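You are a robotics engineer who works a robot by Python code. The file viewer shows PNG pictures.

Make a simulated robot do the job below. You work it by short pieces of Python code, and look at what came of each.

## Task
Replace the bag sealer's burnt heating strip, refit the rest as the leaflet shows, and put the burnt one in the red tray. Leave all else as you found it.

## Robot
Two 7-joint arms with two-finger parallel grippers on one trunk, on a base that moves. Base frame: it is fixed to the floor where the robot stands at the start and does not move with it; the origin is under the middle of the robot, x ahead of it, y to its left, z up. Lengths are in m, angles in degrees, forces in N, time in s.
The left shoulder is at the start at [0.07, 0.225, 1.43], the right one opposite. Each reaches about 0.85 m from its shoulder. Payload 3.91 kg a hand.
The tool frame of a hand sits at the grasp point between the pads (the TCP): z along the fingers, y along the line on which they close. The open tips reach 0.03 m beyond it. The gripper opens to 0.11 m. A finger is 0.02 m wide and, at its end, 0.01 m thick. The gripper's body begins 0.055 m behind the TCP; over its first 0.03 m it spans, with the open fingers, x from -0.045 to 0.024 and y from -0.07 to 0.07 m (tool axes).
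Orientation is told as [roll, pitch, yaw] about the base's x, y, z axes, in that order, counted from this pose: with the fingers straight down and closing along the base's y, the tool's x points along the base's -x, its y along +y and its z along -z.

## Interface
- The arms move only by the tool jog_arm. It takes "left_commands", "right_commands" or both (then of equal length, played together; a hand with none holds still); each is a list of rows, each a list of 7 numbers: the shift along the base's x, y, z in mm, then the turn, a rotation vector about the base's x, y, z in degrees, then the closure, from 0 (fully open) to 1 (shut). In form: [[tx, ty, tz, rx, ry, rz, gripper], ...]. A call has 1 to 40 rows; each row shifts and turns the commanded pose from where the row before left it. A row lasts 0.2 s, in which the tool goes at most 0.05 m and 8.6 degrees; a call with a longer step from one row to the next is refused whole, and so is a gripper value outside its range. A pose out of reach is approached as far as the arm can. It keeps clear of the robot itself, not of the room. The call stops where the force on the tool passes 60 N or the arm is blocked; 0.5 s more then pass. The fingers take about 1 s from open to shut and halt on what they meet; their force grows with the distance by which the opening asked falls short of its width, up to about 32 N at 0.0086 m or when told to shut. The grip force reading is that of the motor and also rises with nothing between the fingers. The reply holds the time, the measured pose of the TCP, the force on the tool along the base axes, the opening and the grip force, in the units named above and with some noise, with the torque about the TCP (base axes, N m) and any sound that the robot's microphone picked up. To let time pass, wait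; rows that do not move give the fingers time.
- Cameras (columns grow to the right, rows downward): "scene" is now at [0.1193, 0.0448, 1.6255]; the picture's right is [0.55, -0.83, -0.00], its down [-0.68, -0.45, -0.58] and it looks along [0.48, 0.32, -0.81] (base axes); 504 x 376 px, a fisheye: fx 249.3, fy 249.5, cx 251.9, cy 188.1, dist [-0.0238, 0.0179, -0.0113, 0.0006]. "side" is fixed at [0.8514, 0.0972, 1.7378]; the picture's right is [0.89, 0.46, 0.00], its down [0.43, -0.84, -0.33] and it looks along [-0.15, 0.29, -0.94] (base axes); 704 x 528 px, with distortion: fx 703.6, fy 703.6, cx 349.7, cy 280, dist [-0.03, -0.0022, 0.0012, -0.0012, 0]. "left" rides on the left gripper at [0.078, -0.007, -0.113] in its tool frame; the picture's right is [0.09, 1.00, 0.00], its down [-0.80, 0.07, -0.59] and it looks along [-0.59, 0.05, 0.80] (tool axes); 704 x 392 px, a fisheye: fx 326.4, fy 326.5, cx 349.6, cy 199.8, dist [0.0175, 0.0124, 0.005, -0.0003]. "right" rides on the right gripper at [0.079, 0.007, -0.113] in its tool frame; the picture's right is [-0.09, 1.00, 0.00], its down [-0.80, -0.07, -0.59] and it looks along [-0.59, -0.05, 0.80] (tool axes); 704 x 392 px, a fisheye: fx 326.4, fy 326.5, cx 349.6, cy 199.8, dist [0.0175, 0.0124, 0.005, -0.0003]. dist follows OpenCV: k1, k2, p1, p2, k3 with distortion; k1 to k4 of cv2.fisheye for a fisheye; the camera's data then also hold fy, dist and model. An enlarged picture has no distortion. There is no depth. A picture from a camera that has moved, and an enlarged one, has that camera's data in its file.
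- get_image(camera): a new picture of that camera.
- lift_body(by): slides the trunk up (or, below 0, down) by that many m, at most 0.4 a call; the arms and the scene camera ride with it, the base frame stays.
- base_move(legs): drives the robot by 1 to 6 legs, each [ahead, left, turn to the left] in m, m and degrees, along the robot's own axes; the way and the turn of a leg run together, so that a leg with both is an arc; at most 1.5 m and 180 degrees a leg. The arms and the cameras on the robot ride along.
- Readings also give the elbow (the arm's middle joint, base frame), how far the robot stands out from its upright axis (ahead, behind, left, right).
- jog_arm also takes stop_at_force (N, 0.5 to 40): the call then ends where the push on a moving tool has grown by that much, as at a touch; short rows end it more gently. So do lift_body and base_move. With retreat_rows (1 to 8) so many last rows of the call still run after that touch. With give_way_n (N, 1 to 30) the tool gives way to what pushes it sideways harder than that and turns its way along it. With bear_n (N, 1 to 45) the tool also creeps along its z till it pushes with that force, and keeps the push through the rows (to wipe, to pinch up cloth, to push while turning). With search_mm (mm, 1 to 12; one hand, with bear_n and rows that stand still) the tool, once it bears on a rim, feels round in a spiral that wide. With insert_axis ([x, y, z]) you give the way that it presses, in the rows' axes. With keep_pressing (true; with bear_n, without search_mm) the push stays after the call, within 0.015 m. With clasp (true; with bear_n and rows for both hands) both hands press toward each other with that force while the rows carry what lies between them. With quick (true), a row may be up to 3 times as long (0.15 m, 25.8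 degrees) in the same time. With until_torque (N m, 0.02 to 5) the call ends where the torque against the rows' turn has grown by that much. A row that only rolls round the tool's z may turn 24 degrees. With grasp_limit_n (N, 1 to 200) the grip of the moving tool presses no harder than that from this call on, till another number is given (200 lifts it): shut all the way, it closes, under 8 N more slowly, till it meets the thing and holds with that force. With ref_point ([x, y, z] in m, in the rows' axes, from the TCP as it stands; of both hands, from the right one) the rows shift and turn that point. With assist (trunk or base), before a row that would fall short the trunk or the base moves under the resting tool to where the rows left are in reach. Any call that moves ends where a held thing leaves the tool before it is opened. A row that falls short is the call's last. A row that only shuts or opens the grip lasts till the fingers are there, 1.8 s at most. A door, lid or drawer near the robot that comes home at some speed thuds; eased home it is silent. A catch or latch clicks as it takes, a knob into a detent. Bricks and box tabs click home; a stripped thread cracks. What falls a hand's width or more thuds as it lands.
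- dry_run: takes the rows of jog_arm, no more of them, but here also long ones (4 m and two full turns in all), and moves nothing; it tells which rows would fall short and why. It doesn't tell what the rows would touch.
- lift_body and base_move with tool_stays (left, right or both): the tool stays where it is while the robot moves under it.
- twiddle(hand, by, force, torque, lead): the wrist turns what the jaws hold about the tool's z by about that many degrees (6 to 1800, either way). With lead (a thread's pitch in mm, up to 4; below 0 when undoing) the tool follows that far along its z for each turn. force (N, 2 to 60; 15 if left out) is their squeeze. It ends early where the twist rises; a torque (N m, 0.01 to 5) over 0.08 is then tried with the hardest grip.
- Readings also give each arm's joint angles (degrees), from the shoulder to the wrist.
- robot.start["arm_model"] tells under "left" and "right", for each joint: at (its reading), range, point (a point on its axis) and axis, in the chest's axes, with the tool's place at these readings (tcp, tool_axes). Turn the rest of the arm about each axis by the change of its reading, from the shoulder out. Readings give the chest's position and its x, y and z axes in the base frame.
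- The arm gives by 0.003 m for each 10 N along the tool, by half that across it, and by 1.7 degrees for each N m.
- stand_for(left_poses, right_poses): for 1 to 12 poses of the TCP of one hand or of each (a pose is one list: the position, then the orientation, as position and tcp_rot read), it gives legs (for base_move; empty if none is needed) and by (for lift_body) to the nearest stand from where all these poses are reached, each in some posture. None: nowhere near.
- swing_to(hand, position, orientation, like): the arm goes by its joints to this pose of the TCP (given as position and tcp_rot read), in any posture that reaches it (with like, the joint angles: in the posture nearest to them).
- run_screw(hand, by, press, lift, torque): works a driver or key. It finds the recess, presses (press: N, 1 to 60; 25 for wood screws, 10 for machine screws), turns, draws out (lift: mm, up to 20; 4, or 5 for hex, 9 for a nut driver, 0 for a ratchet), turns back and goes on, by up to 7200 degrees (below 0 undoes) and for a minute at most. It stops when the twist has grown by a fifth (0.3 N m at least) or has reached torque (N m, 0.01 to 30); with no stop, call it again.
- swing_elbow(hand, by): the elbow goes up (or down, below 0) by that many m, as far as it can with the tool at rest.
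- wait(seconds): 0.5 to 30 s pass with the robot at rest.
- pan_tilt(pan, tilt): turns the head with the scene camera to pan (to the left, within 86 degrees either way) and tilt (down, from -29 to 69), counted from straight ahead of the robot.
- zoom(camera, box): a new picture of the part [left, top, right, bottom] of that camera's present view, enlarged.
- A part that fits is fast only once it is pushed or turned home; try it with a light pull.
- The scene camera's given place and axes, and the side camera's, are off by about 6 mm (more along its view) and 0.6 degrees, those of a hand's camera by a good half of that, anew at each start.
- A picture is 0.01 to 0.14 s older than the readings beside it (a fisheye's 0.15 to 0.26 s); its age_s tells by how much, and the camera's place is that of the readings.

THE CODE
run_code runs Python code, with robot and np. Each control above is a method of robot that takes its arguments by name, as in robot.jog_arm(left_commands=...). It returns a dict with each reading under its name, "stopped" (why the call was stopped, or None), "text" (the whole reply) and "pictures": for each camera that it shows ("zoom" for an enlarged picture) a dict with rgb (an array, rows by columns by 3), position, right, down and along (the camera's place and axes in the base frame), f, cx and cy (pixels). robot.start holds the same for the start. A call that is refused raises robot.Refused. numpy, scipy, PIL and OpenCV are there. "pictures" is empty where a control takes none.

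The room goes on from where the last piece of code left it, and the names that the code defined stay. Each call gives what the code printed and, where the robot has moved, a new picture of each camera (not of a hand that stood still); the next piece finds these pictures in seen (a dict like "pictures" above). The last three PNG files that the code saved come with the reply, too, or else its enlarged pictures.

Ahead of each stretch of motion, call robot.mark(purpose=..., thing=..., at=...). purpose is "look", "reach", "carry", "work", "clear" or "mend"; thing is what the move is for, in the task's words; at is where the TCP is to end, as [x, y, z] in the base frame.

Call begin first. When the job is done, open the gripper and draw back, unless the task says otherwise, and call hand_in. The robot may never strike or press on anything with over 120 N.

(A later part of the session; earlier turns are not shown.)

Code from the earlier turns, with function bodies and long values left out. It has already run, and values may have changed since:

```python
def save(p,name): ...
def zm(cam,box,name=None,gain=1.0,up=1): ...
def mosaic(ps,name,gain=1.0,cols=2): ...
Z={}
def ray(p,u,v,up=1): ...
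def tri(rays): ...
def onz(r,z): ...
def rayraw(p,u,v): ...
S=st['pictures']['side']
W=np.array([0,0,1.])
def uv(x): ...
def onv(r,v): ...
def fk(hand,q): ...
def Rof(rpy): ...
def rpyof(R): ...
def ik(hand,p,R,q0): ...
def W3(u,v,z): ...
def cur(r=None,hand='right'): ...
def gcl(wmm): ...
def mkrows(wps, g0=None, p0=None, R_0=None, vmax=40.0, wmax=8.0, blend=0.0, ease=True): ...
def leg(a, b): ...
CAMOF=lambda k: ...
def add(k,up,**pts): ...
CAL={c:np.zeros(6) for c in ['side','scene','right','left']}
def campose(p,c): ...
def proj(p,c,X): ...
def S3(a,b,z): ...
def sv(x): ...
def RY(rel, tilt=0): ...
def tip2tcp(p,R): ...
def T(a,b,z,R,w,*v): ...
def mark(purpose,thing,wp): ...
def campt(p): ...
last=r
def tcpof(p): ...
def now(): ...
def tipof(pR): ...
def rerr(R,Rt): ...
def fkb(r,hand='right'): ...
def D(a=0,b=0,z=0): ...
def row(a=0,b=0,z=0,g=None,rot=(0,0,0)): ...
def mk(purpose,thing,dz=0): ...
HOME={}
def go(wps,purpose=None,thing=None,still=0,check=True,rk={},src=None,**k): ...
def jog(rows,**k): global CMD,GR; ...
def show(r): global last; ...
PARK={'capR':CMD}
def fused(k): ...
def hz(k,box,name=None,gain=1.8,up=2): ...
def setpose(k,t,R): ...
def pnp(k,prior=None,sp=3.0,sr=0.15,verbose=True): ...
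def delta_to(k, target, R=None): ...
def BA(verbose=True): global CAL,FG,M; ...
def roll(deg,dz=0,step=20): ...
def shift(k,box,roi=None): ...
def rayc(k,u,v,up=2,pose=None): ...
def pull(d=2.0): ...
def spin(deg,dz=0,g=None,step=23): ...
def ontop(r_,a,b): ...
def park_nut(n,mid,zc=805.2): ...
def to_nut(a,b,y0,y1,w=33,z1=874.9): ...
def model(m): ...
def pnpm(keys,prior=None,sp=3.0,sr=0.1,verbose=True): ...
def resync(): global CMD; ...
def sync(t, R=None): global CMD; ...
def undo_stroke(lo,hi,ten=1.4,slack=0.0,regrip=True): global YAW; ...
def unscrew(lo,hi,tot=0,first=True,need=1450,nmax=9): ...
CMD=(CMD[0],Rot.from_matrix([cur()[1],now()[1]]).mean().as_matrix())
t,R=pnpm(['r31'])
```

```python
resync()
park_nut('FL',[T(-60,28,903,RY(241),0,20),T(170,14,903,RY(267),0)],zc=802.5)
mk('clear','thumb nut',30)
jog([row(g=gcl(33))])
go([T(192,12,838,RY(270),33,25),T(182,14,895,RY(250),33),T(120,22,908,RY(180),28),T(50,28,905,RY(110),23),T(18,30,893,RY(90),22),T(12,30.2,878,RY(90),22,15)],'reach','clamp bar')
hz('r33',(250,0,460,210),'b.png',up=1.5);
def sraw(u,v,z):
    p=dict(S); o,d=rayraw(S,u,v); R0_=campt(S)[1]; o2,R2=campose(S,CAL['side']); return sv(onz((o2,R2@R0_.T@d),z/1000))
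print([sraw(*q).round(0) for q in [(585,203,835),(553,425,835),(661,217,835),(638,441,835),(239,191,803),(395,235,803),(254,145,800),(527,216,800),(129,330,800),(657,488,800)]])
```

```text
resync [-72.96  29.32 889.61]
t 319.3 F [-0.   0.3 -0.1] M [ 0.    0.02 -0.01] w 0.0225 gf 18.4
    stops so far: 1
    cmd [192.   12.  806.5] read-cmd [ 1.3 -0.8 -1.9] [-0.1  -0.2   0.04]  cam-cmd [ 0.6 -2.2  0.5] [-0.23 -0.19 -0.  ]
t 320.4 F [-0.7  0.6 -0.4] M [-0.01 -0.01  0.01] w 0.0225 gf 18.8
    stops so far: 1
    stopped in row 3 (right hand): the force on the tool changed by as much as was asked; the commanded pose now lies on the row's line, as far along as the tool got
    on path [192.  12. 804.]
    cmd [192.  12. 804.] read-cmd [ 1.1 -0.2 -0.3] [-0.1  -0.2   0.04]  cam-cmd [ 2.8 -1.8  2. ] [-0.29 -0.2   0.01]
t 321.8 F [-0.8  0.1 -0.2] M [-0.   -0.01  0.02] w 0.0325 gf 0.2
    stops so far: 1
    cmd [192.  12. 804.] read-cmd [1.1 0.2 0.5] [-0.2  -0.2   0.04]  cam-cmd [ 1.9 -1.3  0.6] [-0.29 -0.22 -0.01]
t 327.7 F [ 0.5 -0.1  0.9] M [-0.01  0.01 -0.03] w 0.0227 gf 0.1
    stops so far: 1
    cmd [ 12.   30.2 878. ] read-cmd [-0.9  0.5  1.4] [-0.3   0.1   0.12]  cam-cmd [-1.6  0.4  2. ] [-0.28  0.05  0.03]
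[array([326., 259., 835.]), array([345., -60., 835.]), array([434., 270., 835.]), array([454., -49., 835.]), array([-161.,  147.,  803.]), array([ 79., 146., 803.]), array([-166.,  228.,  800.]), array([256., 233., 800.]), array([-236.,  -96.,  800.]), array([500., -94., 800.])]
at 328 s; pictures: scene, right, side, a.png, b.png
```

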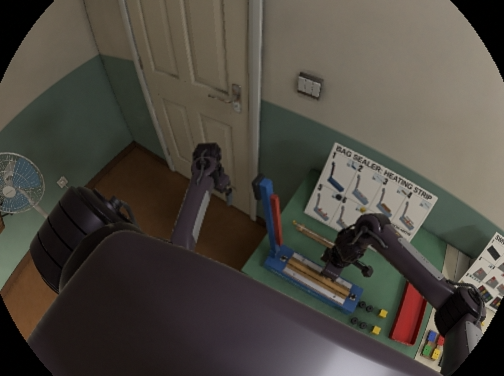

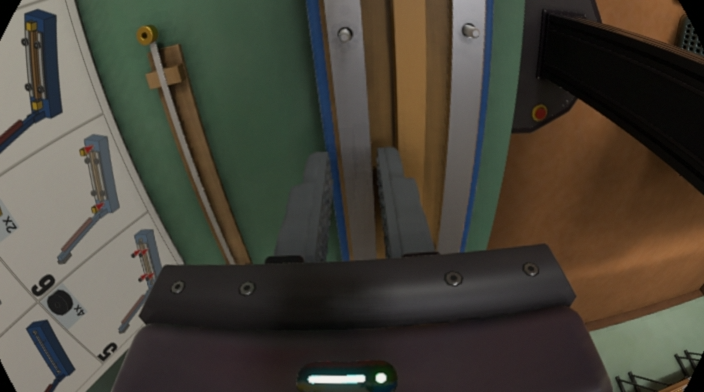

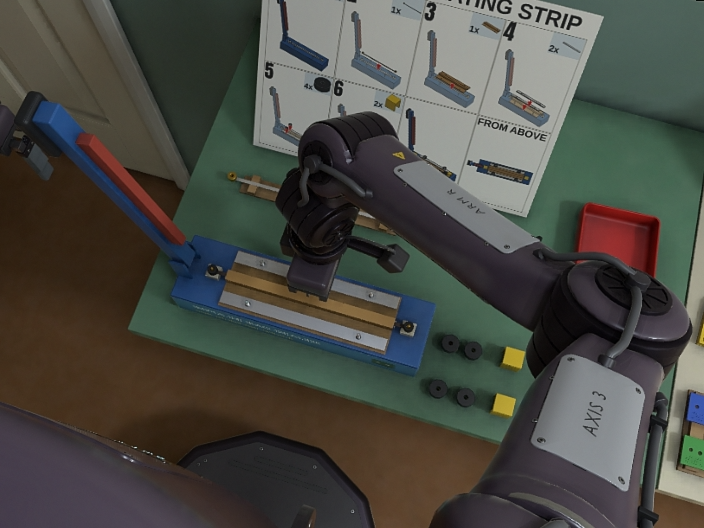

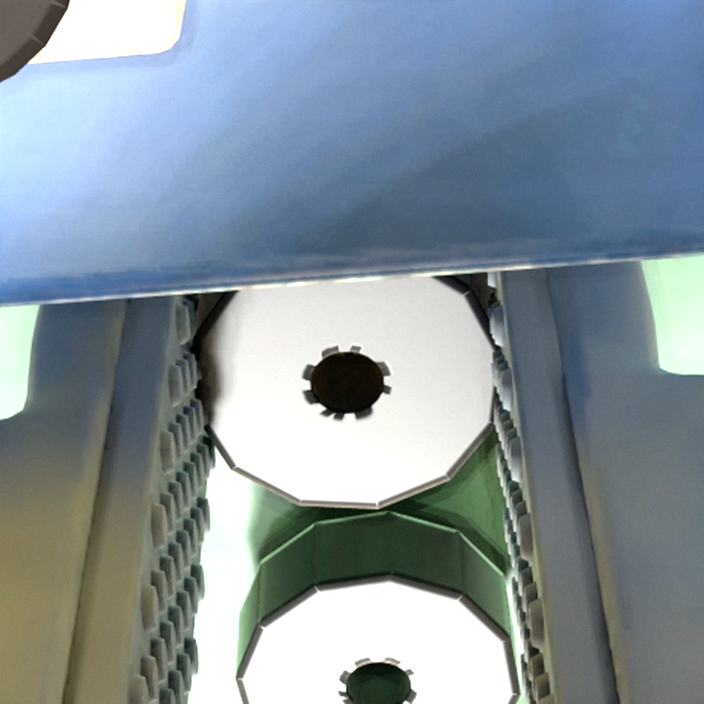

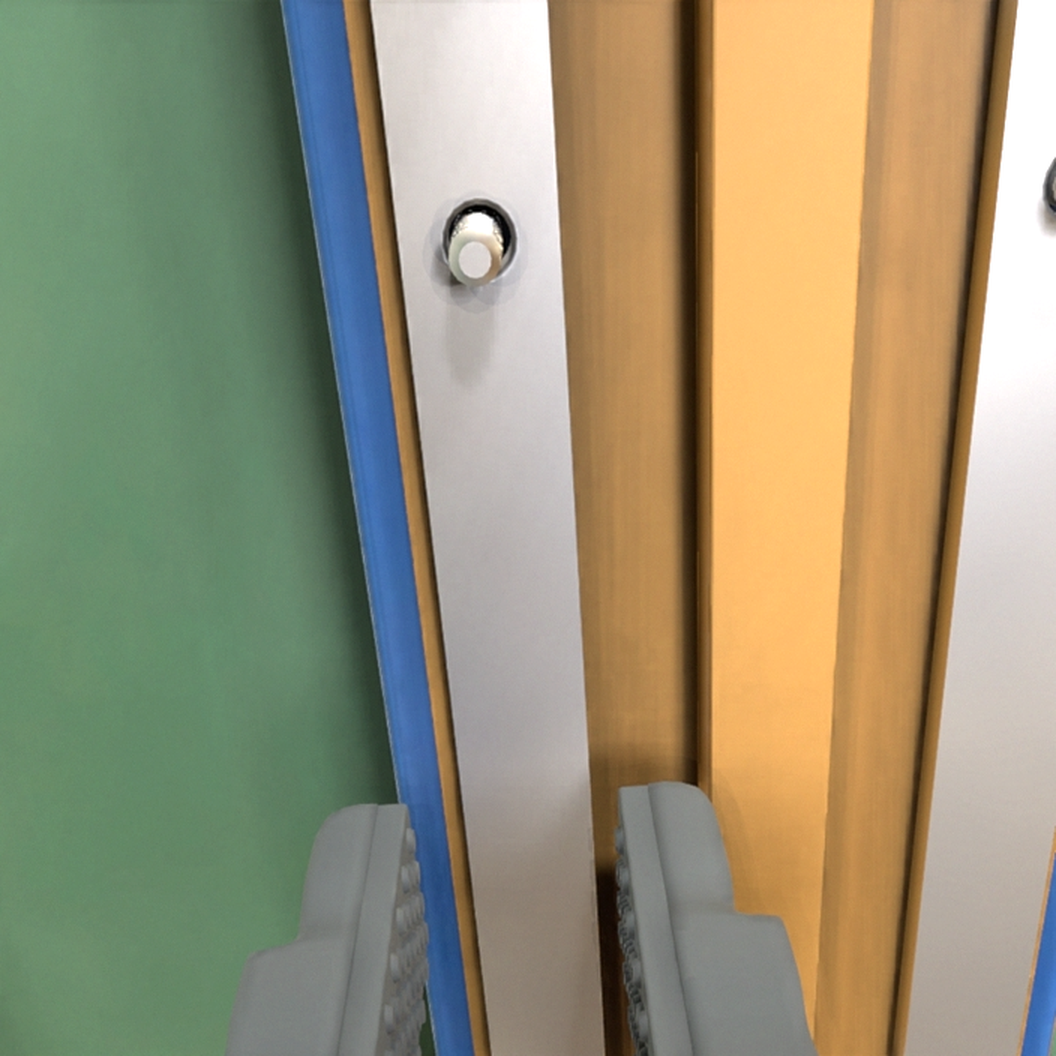

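```python
hz('r34',(325,0,495,70),'a.png',up=1.5,gain=1.4);
Z['s10']=zm('side',(195,235,312,323),'b.png',1.7,1.5)
```

```text
at 328 s; pictures: a.png, b.png
```

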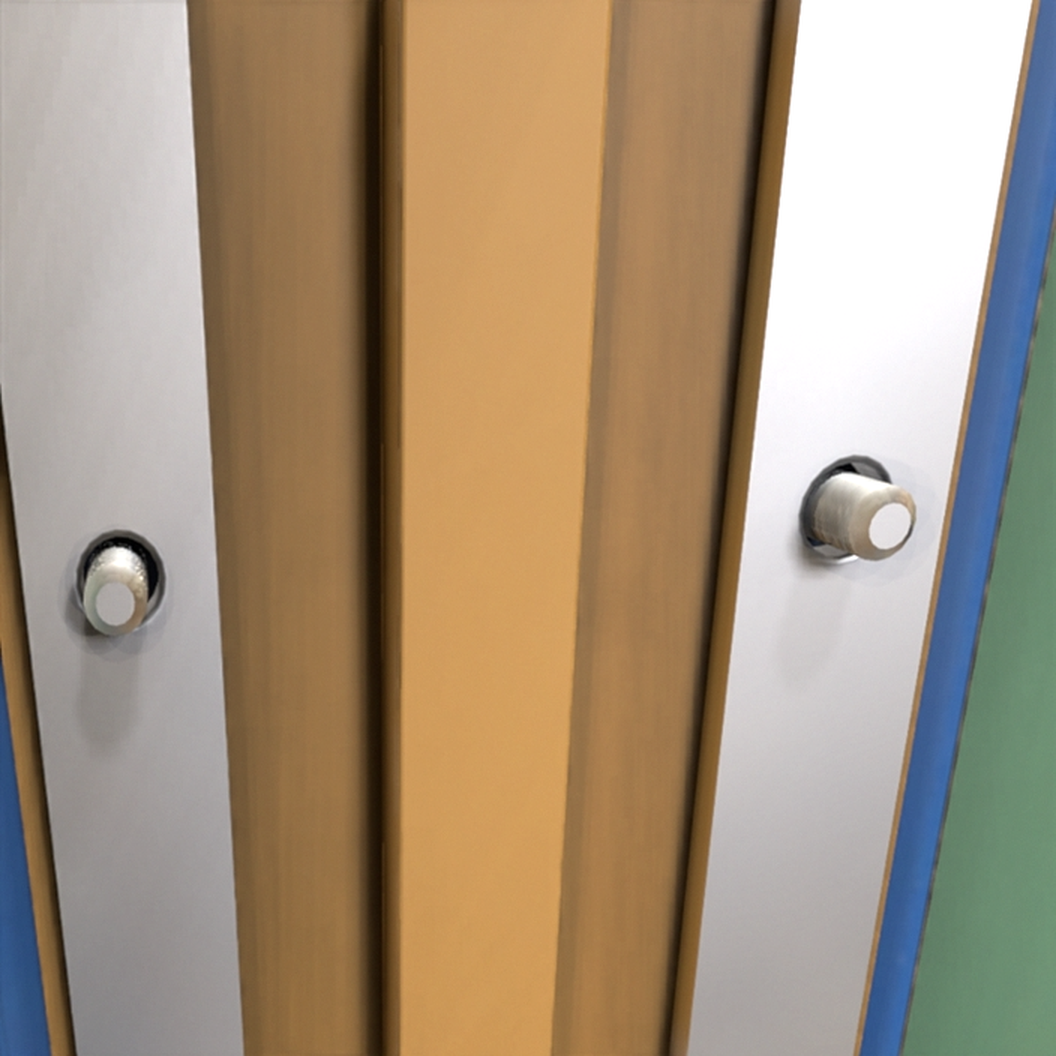

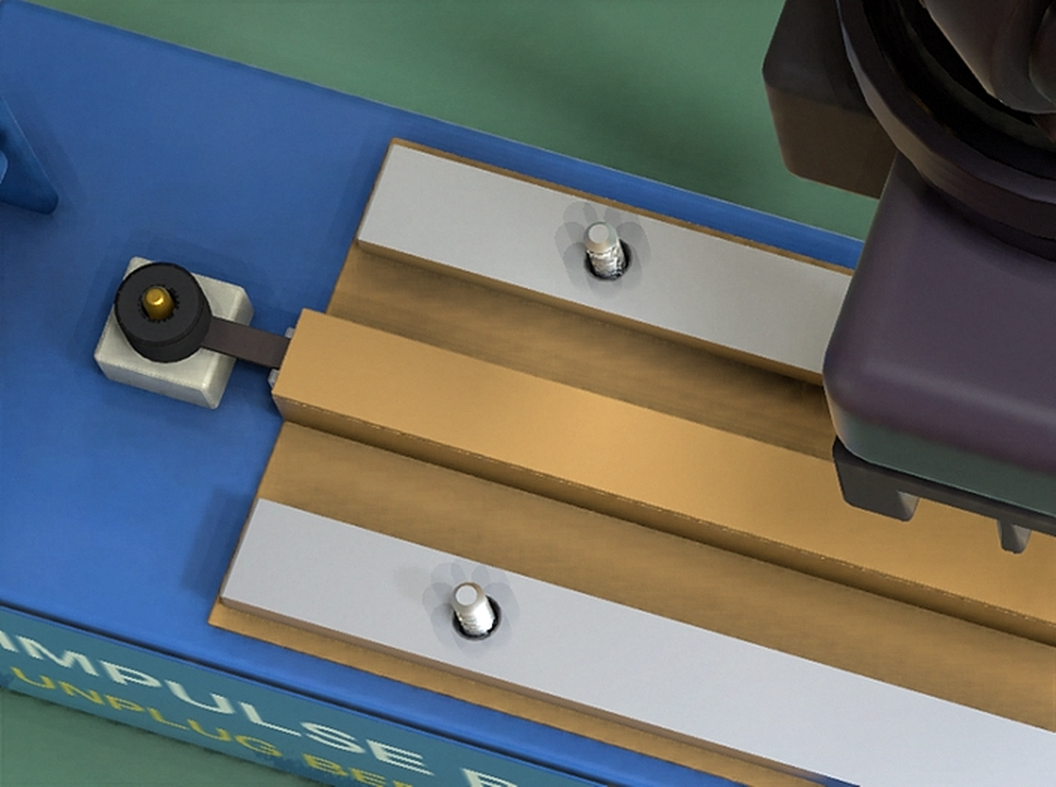

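```python
def sres(k,up,**pts):
    P=model(M)
    for n,(a,b) in pts.items():
        print(k,n,(sv(onz(rayc(k,a,b,up),P[n][2]))-sv(P[n]))[:2].round(2))
sres('s10',1.5,studFL=(599,235),studNL=(466,596),postL=(154,296))
add('r34',1.5,studFR=(115,604),studNR=(889,526),holeFR=(120,580),holeNR=(850,511))
t,R=pnpm(['r34']); sync(t,R)
go([T(12,30.2,870,RY(90),22),T(12,30.2,862.9,RY(90),22,5)],'reach','clamp bar',stop_at_force=4)
jog([row(0,-1.15,0,gcl(18.5)),row(g=1.0),row(g=1.0),row(g=1.0)],grasp_limit_n=30)
HOME['barF']=CMD
hz('h_barF',(250,0,460,210),'a.png',up=1.5,gain=1.5);
```

```text
s10 studFL [ 0.19 -0.2 ]
s10 studNL [ 0.04 -0.03]
s10 postL [-0.12  0.21]
['r34'] pnp tip [ 10.84  30.16 878.4 ] vs prior [ 0.09 -0.48 -0.92] [0.02 0.01 0.  ] rms 0.21
t 328.8 F [ 0.6 -0.3  0.2] M [-0.01  0.01 -0.02] w 0.0227 gf 0.0
    stops so far: 1
    cmd [ 12.   30.2 862.9] read-cmd [-0.4 -0.1 -0.3] [-0.    0.3   0.02]  cam-cmd [-0.  -0.3  2.4] [ 0.05  0.29 -0.04]
t 329.9 F [-0.3 -0.2  1.9] M [-0.03  0.02 -0.03] w 0.015 gf 31.9
    stops so far: 1
    cmd [ 12.    29.05 862.9 ] read-cmd [ 0.1  0.5 -0.1] [-0.    0.3   0.02]  cam-cmd [0.4 0.3 2.6] [ 0.    0.26 -0.04]
at 330 s; pictures: scene, right, side, a.png
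```

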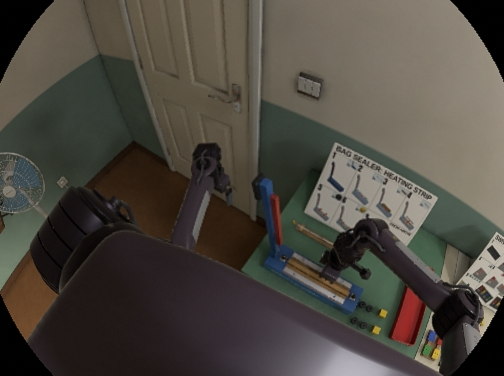

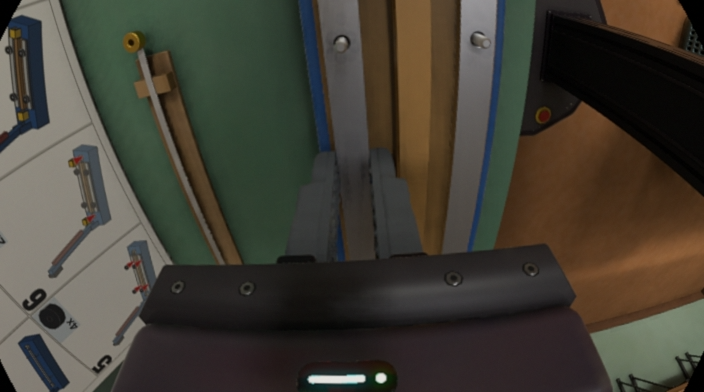

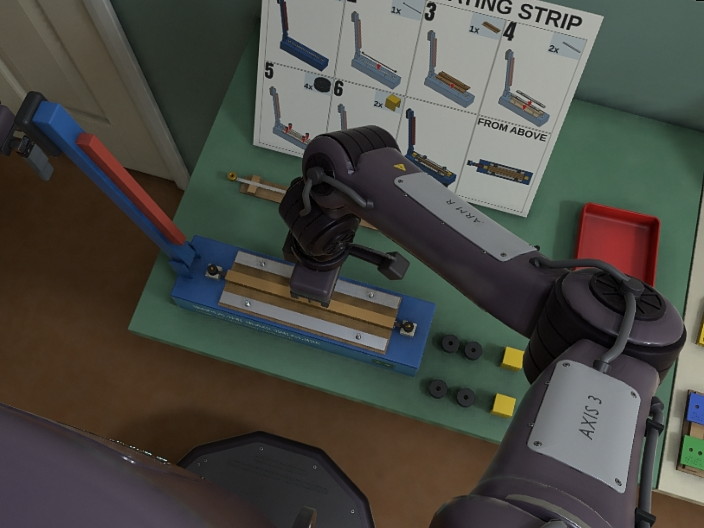

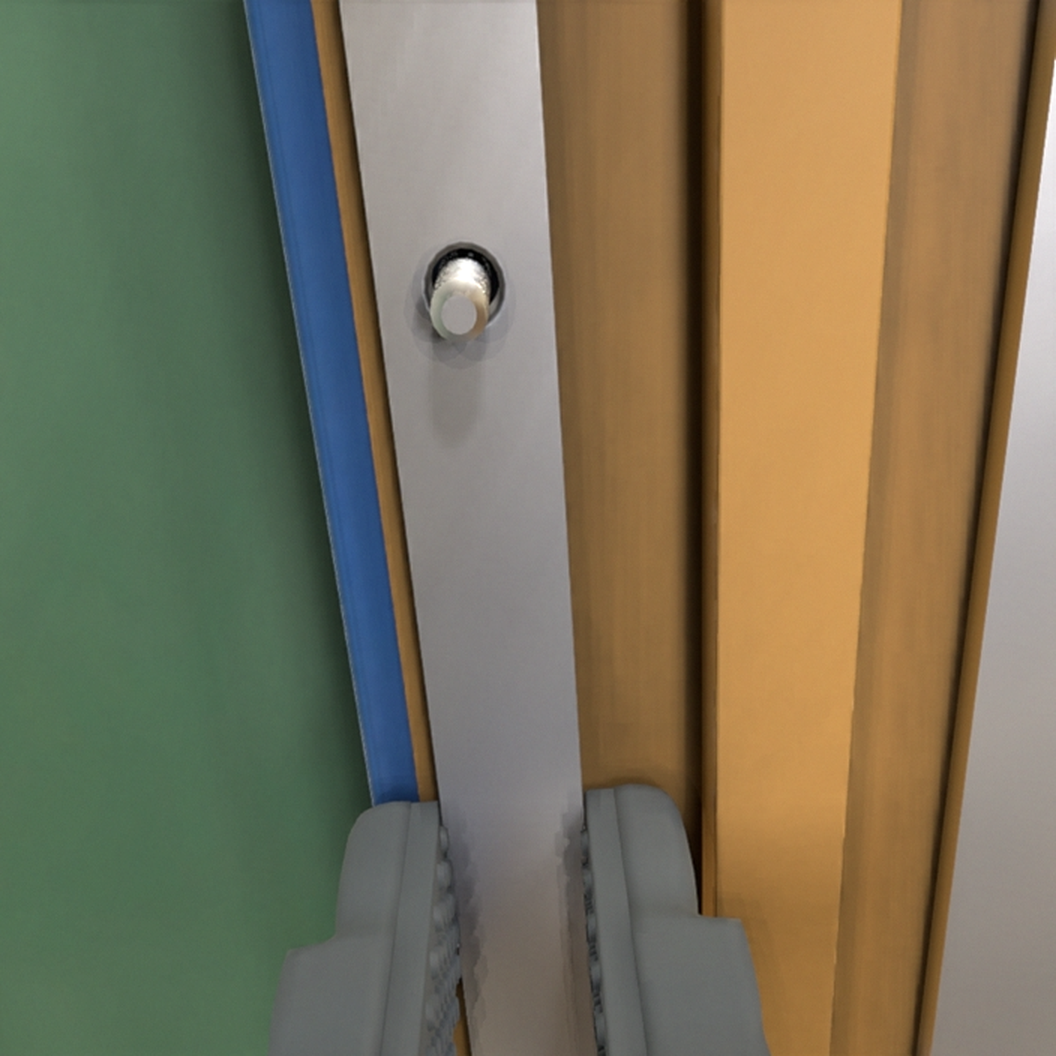

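```python
def show(r):
    global last
    last=r
    B=np.array([D(1,0,0),D(0,1,0),W])
    print('t',r['time'],'F',(B@np.array(r.get('right_mean force',r['right_force']))).round(1),'M',(B@np.array(r['right_moment'])).round(2),'w',r['right_grip_width'],'gf',r['right_gripper_force'])
    for l in r['text'].split('\n'):
        if not any(l.startswith(k) for k in ['time','left_','right_','trunk','robot x','stands','chest','head','right joints','stops so far: 1']): print('   ',l[:170])
    return r
R9=RY(90)
mk('carry','clamp bar',24)
r=jog([row(z=2),row(z=4),row(z=5),row(z=5),row(z=5),row(z=3)],stop_at_force=7)
assert not r['stopped']
hz('l_barF',(250,0,460,210),'a.png',up=1,gain=1.5);
go([T(5,55,892,R9,0,20),T(-22,105,880,R9,0,30),T(-28,116,840,R9,0,30),T(-28,116,805,R9,0,20)],'carry','clamp bar')
jog([row(z=-1)]*8,stop_at_force=3.5)
PARK['barF']=CMD
hz('p_barF',(250,0,460,210),'b.png',up=1,gain=1.5);
```

```text
t 331.5 F [ 0.4 -0.5  0.2] M [0.   0.   0.04] w 0.015 gf 31.9
    cmd [ 12.    29.05 886.9 ] read-cmd [ 1.2 -0.4  0. ] [-0.    0.2   0.02]  cam-cmd [-0.8  0.8  1.4] [ 0.01  0.23 -0.01]
t 333.6 F [-0.  -0.1  0. ] M [-0.   -0.02  0.01] w 0.015 gf 32.0
    cmd [-28. 116. 805.] read-cmd [-1.7  0.6 -0.7] [-0.    0.2   0.02]  cam-cmd [-2.3  1.  -1.6] [-0.01  0.25  0.07]
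t 335.0 F [ 0.3 -0.1  1.1] M [-0.   -0.08  0.01] w 0.015 gf 32.4
    stopped in row 5 (right hand): the force on the tool changed by as much as was asked; the commanded pose now lies on the row's line, as far along as the tool got
    on path [-28.   116.   802.15]
    cmd [-28.   116.   802.15] read-cmd [-2.2  2.4  0.2] [-0.1   0.3   0.02]  cam-cmd [-2.3  3.1  1.5] [-0.02  0.2   0.08]
at 335 s; pictures: scene, right, side, a.png, b.png
```

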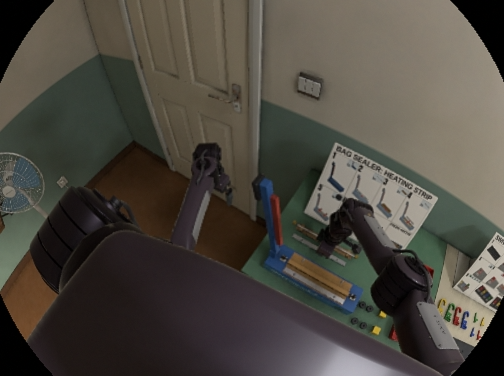

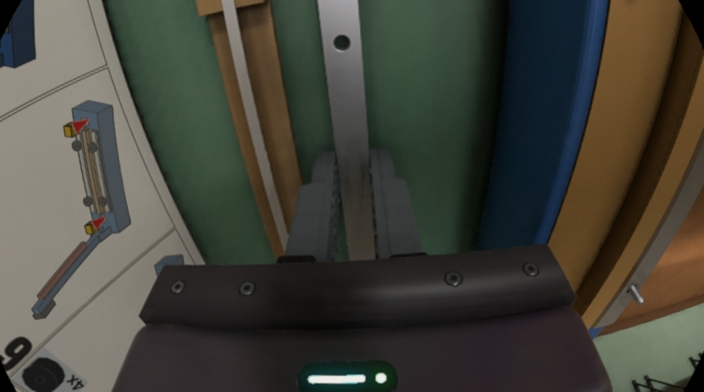

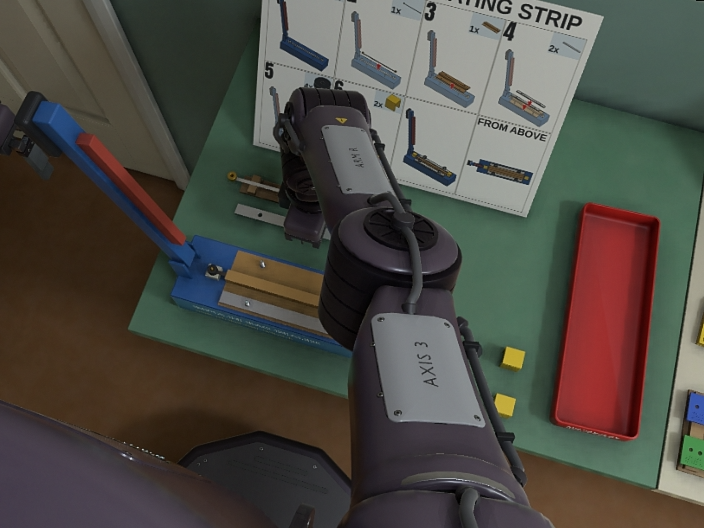

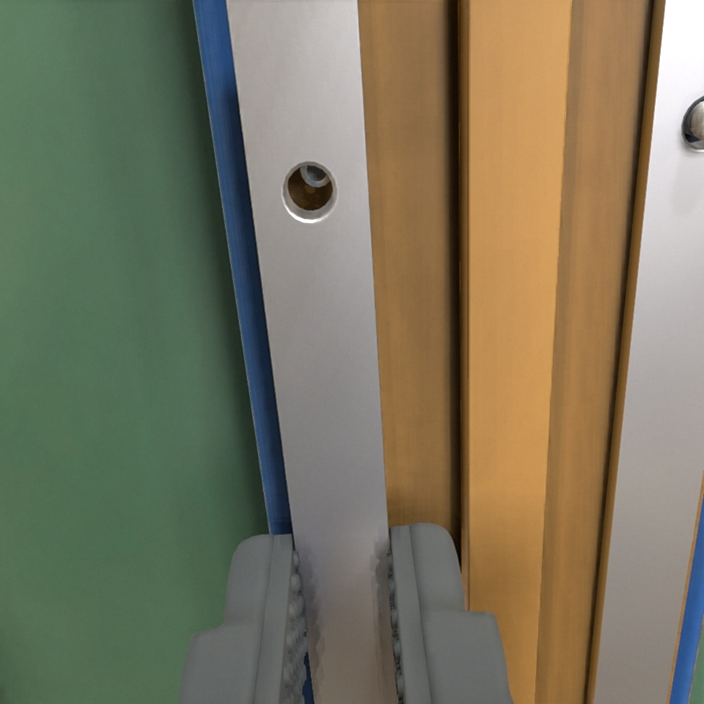

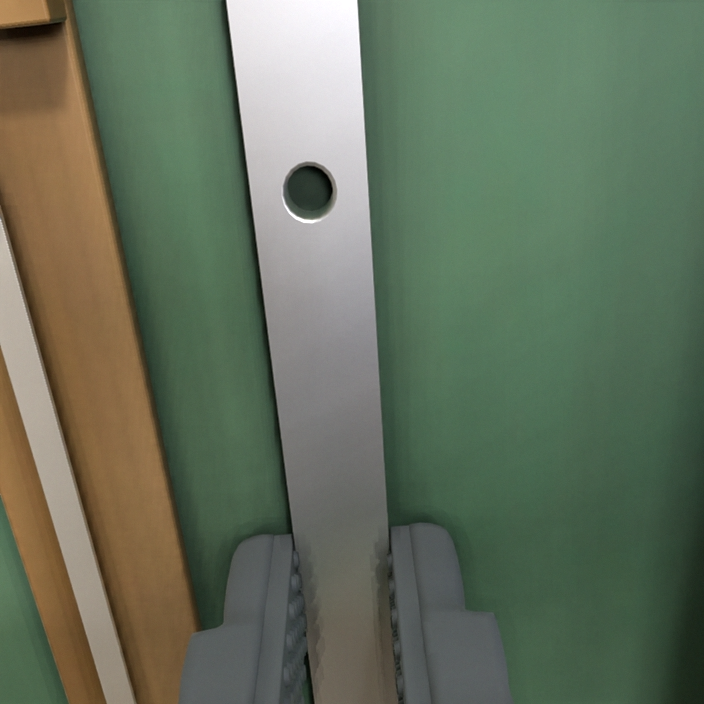

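```python
print(last['right_joint angles'],last['chest position'])
PARKM={'barF':fused('p_barF')}
mk('clear','clamp bar',30)
jog([row(g=gcl(22))])
go([T(-28,116,840,R9,22,25),T(-20,95,890,R9,22),T(5,0,900,R9,22),T(11,-27,892,R9,22,25),T(12,-30.2,878,R9,22,15)],'reach','clamp bar')
hz('r35',(200,0,380,70),'a.png',up=1.5,gain=1.4);
```

```text
[52.6, -12.0, -90.2, 15.6, -55.6, -16.0, 23.3] [0.7191, -0.0664, 1.4321]
t 335.9 F [-0.2  0.1 -0.1] M [-0.01 -0.04 -0.02] w 0.0221 gf 0.0
    cmd [-28.   116.   802.15] read-cmd [-1.   2.1  0.6] [-0.1   0.2   0.02]  cam-cmd [-1.7  2.3  1.3] [-0.09  0.12  0.07]
t 338.0 F [-0.4  0.3 -0.3] M [ 0.02  0.03 -0.01] w 0.0221 gf 0.0
    cmd [ 12.  -30.2 878. ] read-cmd [2.6 0.7 1.1] [-0.1   0.2  -0.08]  cam-cmd [-0.2  2.4  3. ] [ 0.09  0.18 -0.03]
at 338 s; pictures: scene, right, side, a.png
```

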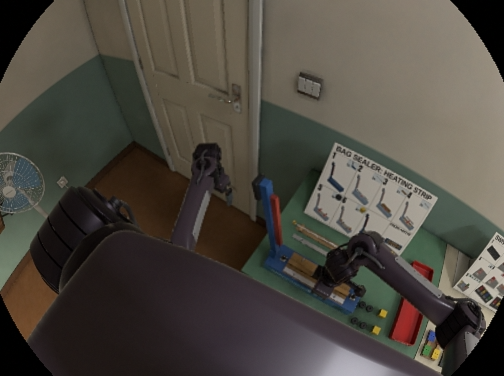

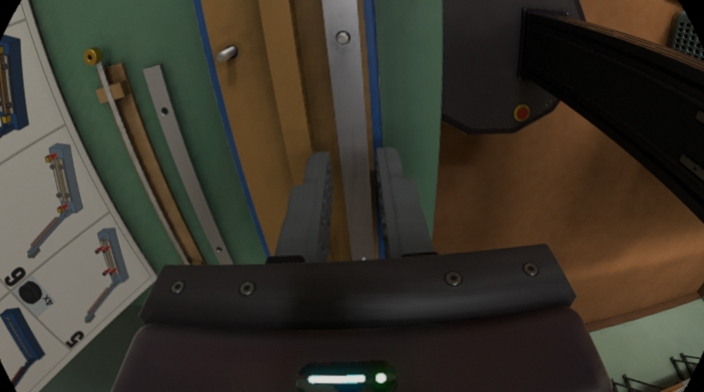

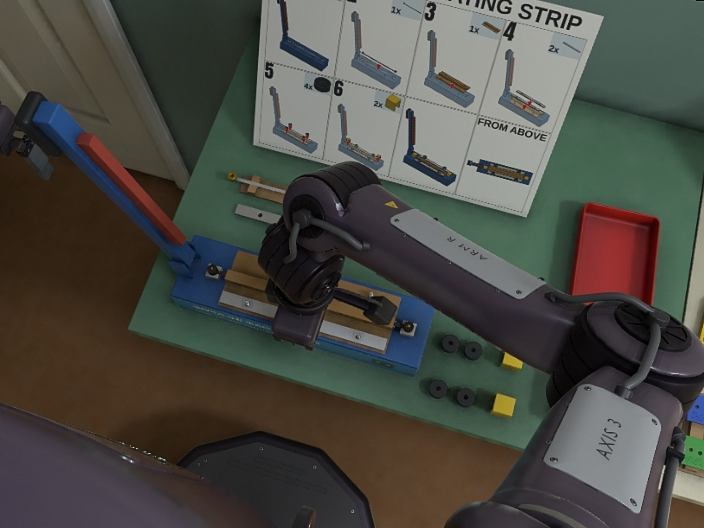

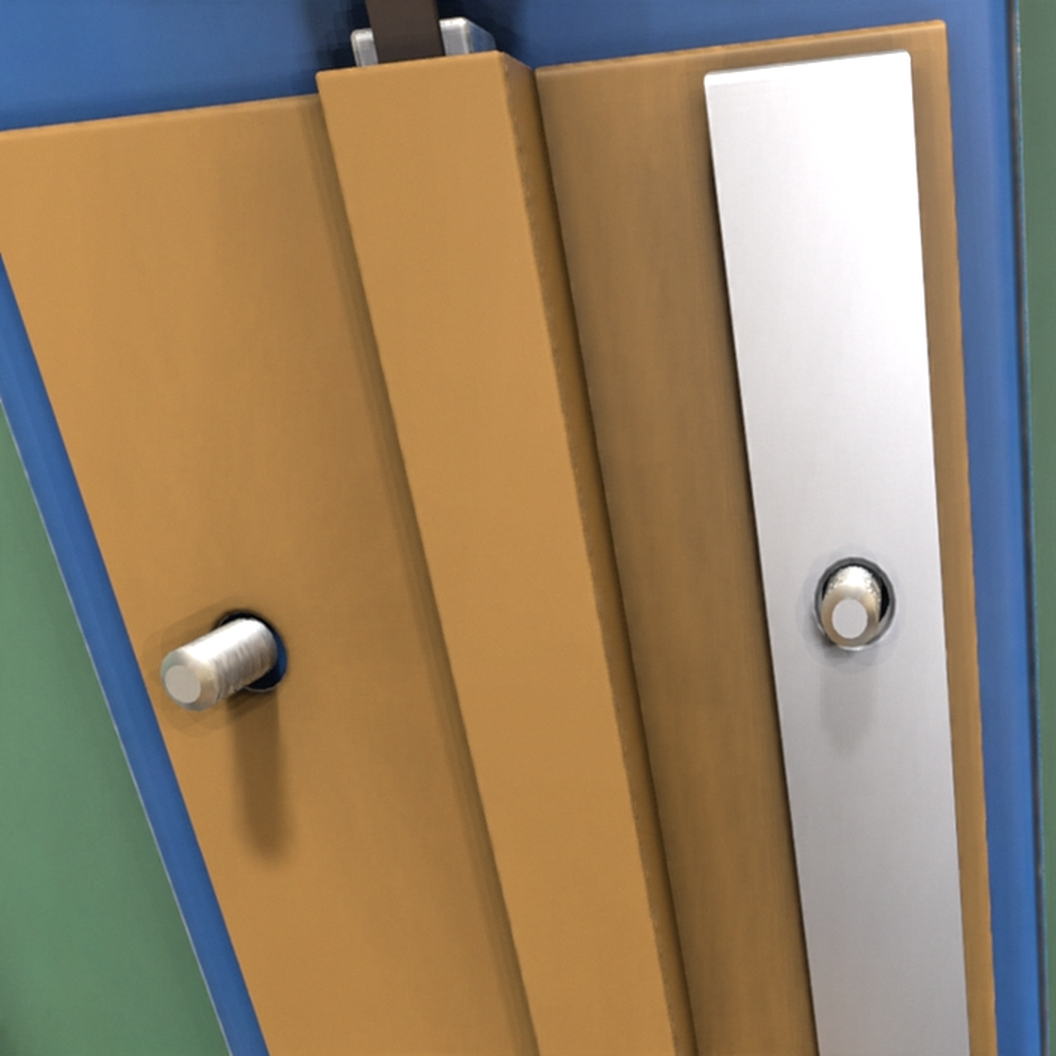

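```python
add('r35',1.5,studFR=(183,684),studNR=(849,618),covNR=(945,21),ridR_F=(316,73),ridR_N=(501,51))
t,R=pnpm(['r35']); sync(t,R)
go([T(12,-30.2,870,RY(90),22),T(12,-30.2,862.9,RY(90),22,5)],'reach','clamp bar',stop_at_force=4)
jog([row(0,1.1,0,gcl(18.5)),row(g=1.0),row(g=1.0),row(g=1.0)],grasp_limit_n=30)
assert 0.013<last['right_grip_width']<0.017
HOME['barN']=CMD
hz('h_barN',(250,0,460,210),'a.png',up=1,gain=1.5);
mk('carry','clamp bar',24)
r=jog([row(z=2),row(z=4),row(z=5),row(z=5),row(z=5),row(z=3)],stop_at_force=7)
assert not r['stopped']
go([T(8,-10,896,R9,0,20),T(-5,45,896,R9,0,35),T(-24,76,878,R9,0,25),T(-28,80,840,R9,0,30),T(-28,80,805,R9,0,20)],'carry','clamp bar')
jog([row(z=-1)]*8,stop_at_force=3.5)
PARK['barN']=CMD
hz('p_barN',(250,0,460,210),'b.png',up=1,gain=1.5); PARKM['barN']=fused('p_barN')
```

```text
['r35'] pnp tip [ 13.02 -29.26 884.64] vs prior [-0.21 -0.57  5.01] [ 0.   -0.03  0.07] rms 0.12
t 339.6 F [ 0.5 -0.4  0.7] M [-0.02 -0.03  0.02] w 0.0221 gf 0.1
    stopped in row 3 (right hand): the force on the tool changed by as much as was asked; the commanded pose now lies on the row's line, as far along as the tool got
    on path [ 12.  -30.2 862.9]
    cmd [ 12.  -30.2 862.9] read-cmd [-0.5 -0.1 -1.5] [-0.1   0.2   0.02]  cam-cmd [-0.6  1.4 -0.8] [0.   0.13 0.08]
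t 340.7 F [0.5 0.3 1.3] M [-0.01 -0.1  -0.05] w 0.0148 gf 31.6
    cmd [ 12.  -29.1 862.9] read-cmd [ 0.2  0.5 -2. ] [-0.1   0.1   0.02]  cam-cmd [-1.4  0.8 -1.3] [ 0.03 -0.04  0.05]
t 342.4 F [-0.2 -0.6 -0.8] M [ 0.01  0.01 -0.01] w 0.0148 gf 32.3
    cmd [ 12.  -29.1 886.9] read-cmd [-1.1 -0.7 -2.1] [-0.1   0.2   0.02]  cam-cmd [-1.7 -0.1 -2. ] [0.1  0.05 0.01]
t 344.7 F [-0.1 -0.6 -0.3] M [-0.01  0.    0.03] w 0.0148 gf 32.1
    cmd [-28.  80. 805.] read-cmd [ 0.2 -0.  -1.8] [-0.1   0.2   0.02]  cam-cmd [-1.4  0.3 -2. ] [0.02 0.13 0.01]
t 346.4 F [-0.  -0.1  0.8] M [-0.    0.09  0.02] w 0.0148 gf 32.1
    stopped in row 6 (right hand): the force on the tool changed by as much as was asked; the commanded pose now lies on the row's line, as far along as the tool got
    on path [-28.   80.  799.6]
    cmd [-28.   80.  799.6] read-cmd [-1.2 -1.3  0.1] [-0.1   0.1   0.02]  cam-cmd [-2.6 -1.1  1.6] [0.   0.05 0.08]
at 346 s; pictures: scene, right, side, a.png, b.png
```

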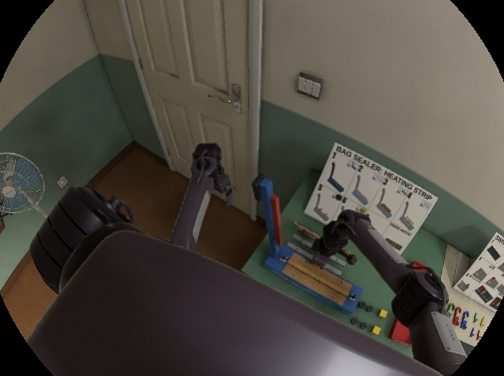

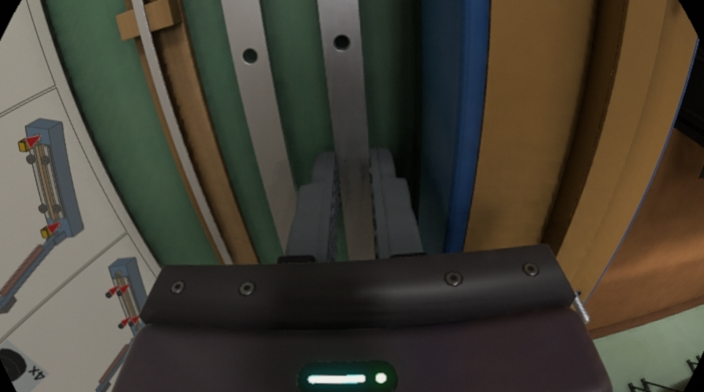

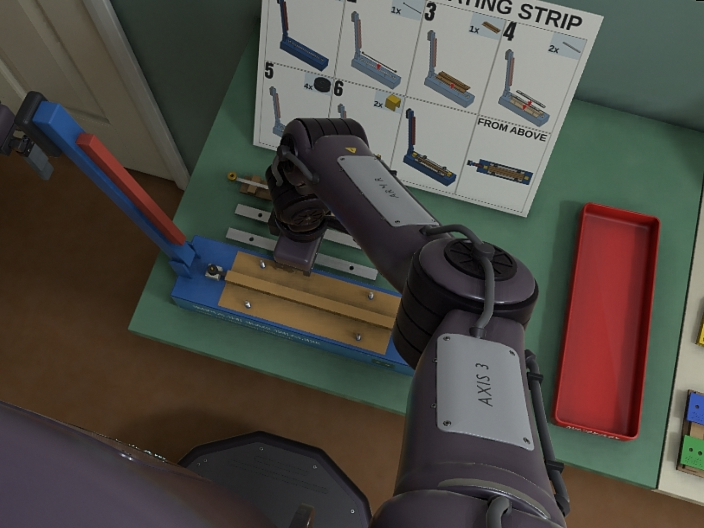

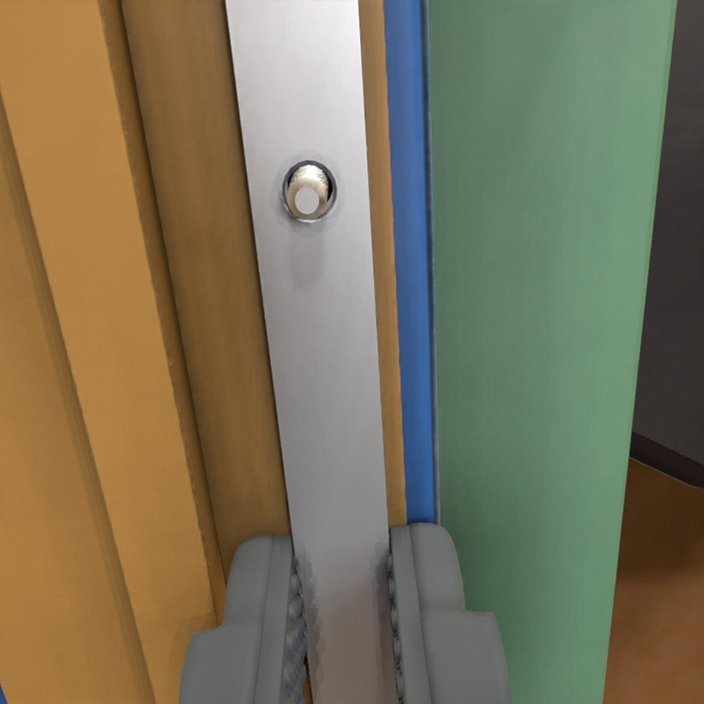

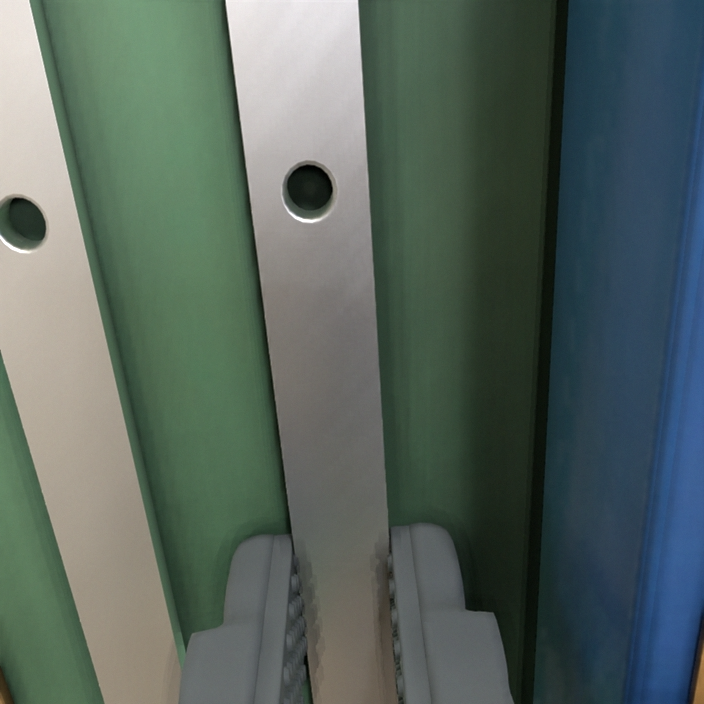

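```python
mk('clear','clamp bar',30)
jog([row(g=gcl(22))])
go([T(-28,80,845,R9,22,25),T(-22,66,890,R9,24),T(6,12,895,R9,26),T(12,0,882,R9,26,20)],'reach','cover',still=2)
hz('r36',(265,-20,445,80),'a.png',up=1.5,gain=1.4);
```

```text
t 347.8 F [ 0.  -0.2  0.2] M [0.01 0.05 0.02] w 0.0216 gf 0.4
    cmd [-28.   80.  799.6] read-cmd [-1.5 -0.1 -0.3] [-0.2   0.1   0.02]  cam-cmd [-2.1  0.3  1.9] [ 0.03  0.03 -0.03]
t 349.7 F [ 0.2  0.3 -0.1] M [ 0.01  0.03 -0.01] w 0.0252 gf 0.1
    cmd [ 12.   0. 882.] read-cmd [-0.7 -1.7  2.6] [-0.    0.1   0.02]  cam-cmd [-1.3 -1.   4.4] [ 0.19 -0.01  0.15]
Traceback (most recent call last):
  File "code66", line 5, in <module>
    hz('r36',(265,-20,445,80),'a.png',up=1.5,gain=1.4);
    ~~^^^^^^^^^^^^^^^^^^^^^^^^^^^^^^^^^^^^^^^^^^^^^^^^
  File "code26", line 6, in hz
    Z[k]=zm('right',box,name,gain,up); setpose(k,*fused(k)); return Z[k]
         ~~^^^^^^^^^^^^^^^^^^^^^^^^^^
  File "code2", line 3, in zm
    r=robot.zoom(camera=cam,box=list(box)); p=r['pictures']['zoom']
Refused: -20 is not a number from 0 to 392
at 350 s; pictures: scene, right, side
```

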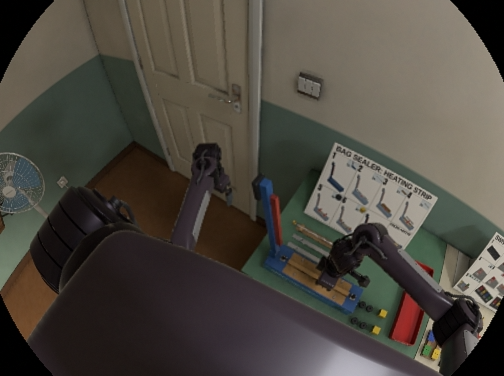

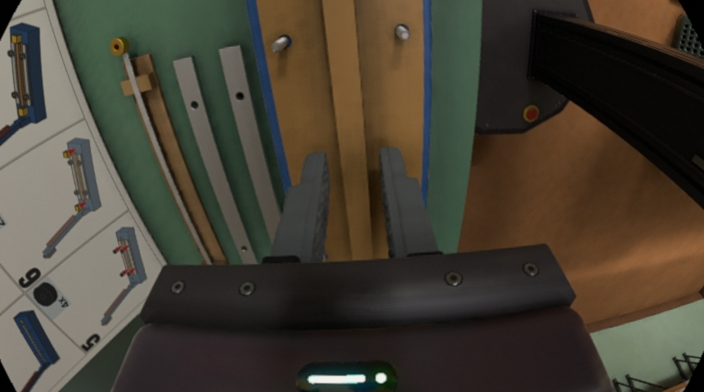

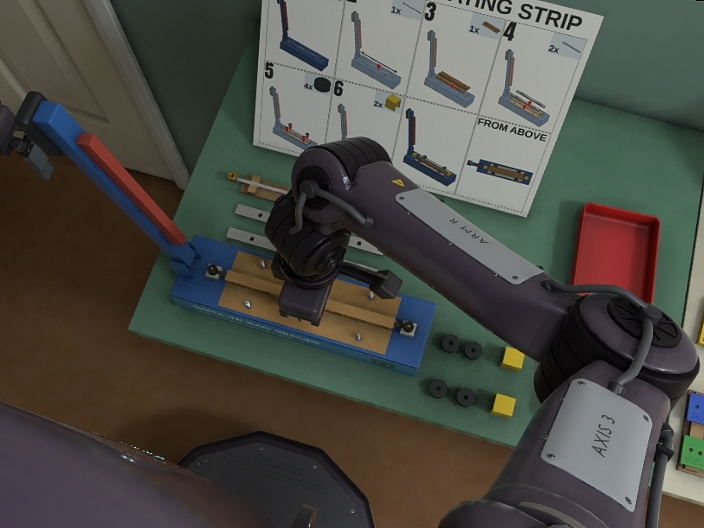

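```python
BOXS=(260,0,425,150)
hz('r36',BOXS,'a.png',up=1.5,gain=1.4);
```

```text
at 350 s; pictures: a.png
```

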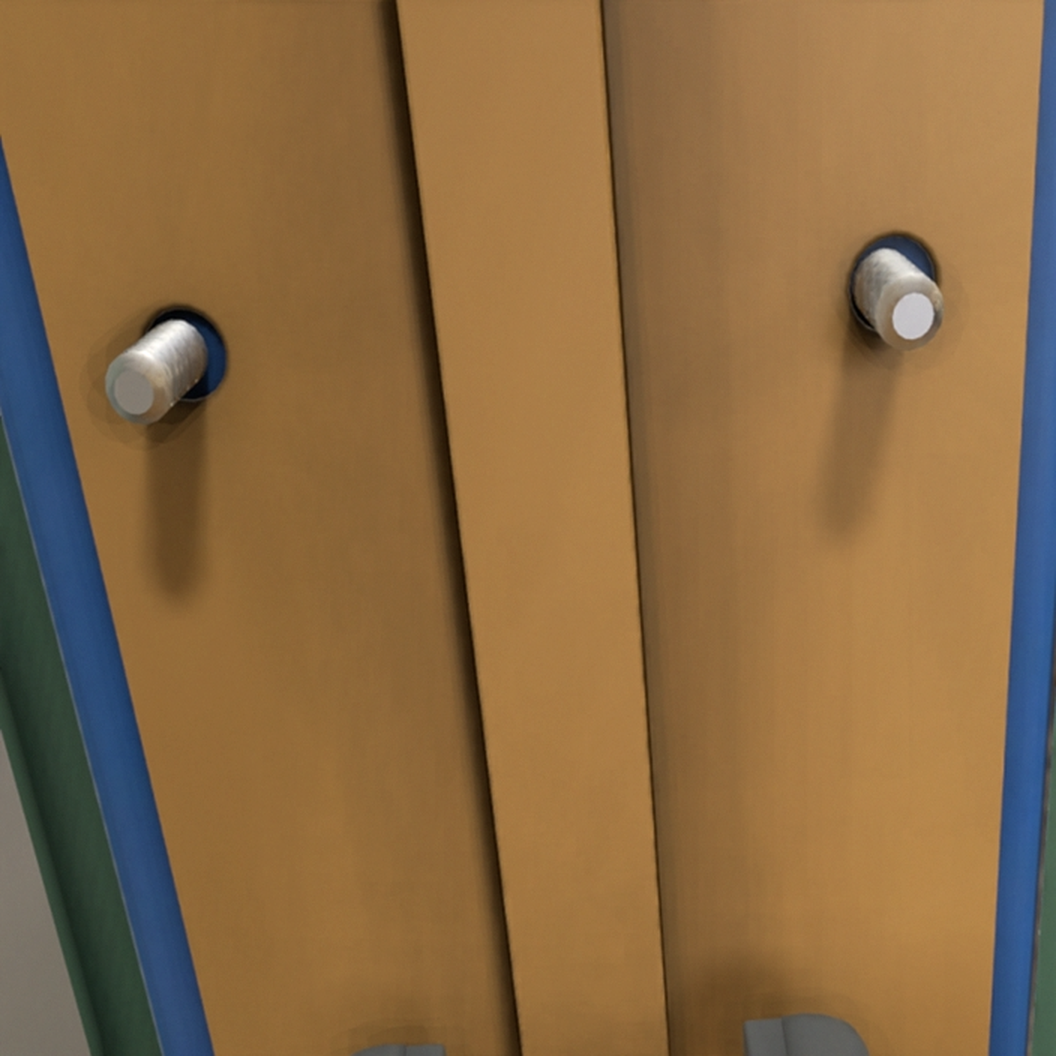

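```python
add('r36',1.5,studFR=(133,391),studNR=(913,316))
t,R=pnpm(['r36']); sync(t,R)
go([T(12,-0.3,872,RY(90),24),T(12,-0.3,864.5,RY(90),24,6)],'reach','cover',stop_at_force=4)
jog([row(g=1.0),row(g=1.0),row(g=1.0)],grasp_limit_n=25)
assert 0.011<last['right_grip_width']<0.016
HOME['cover']=CMD
hz('h_cov',BOXS,'a.png',up=1,gain=1.5);
mk('carry','cover',28)
r=jog([row(z=2),row(z=4),row(z=5),row(z=6),row(z=6),row(z=5),row(),row()],stop_at_force=7)
assert not r['stopped']
hz('l_cov',BOXS,'b.png',up=1,gain=1.5);
Z['s11']=zm('side',(180,235,297,323),'c.png',1.7,1)
```

```text
['r36'] pnp tip [ 12.42  -1.25 883.88] vs prior [ 1.45  0.15 -1.22] [-0.  0. -0.] rms 0.01
t 351.1 F [ 0.4 -0.6  0.9] M [-0.   -0.02 -0.01] w 0.0241 gf 0.0
    cmd [ 12.   -0.3 864.5] read-cmd [-0.   1.  -1.1] [-0.1  -0.2   0.02]  cam-cmd [-1.1  1.9  0.2] [-0.14 -0.23 -0.01]
t 352.7 F [0.  0.  0.9] M [ 0.05 -0.03 -0.01] w 0.013 gf 20.5
    cmd [ 12.   -0.3 864.5] read-cmd [-0.5  1.5 -0.8] [0.1  0.   0.02]  cam-cmd [-2.  -0.5  0.5] [0.1  0.1  0.19]
t 354.5 F [-0.1 -0.1 -0. ] M [-0.02 -0.02 -0.02] w 0.0129 gf 20.1
    cmd [ 12.   -0.3 892.5] read-cmd [ 0.6 -0.3 -0.9] [ 0.1  -0.1   0.02]  cam-cmd [-1.2  0.7  0. ] [ 0.2  -0.07  0.13]
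at 355 s; pictures: scene, right, side, a.png, b.png, c.png
```

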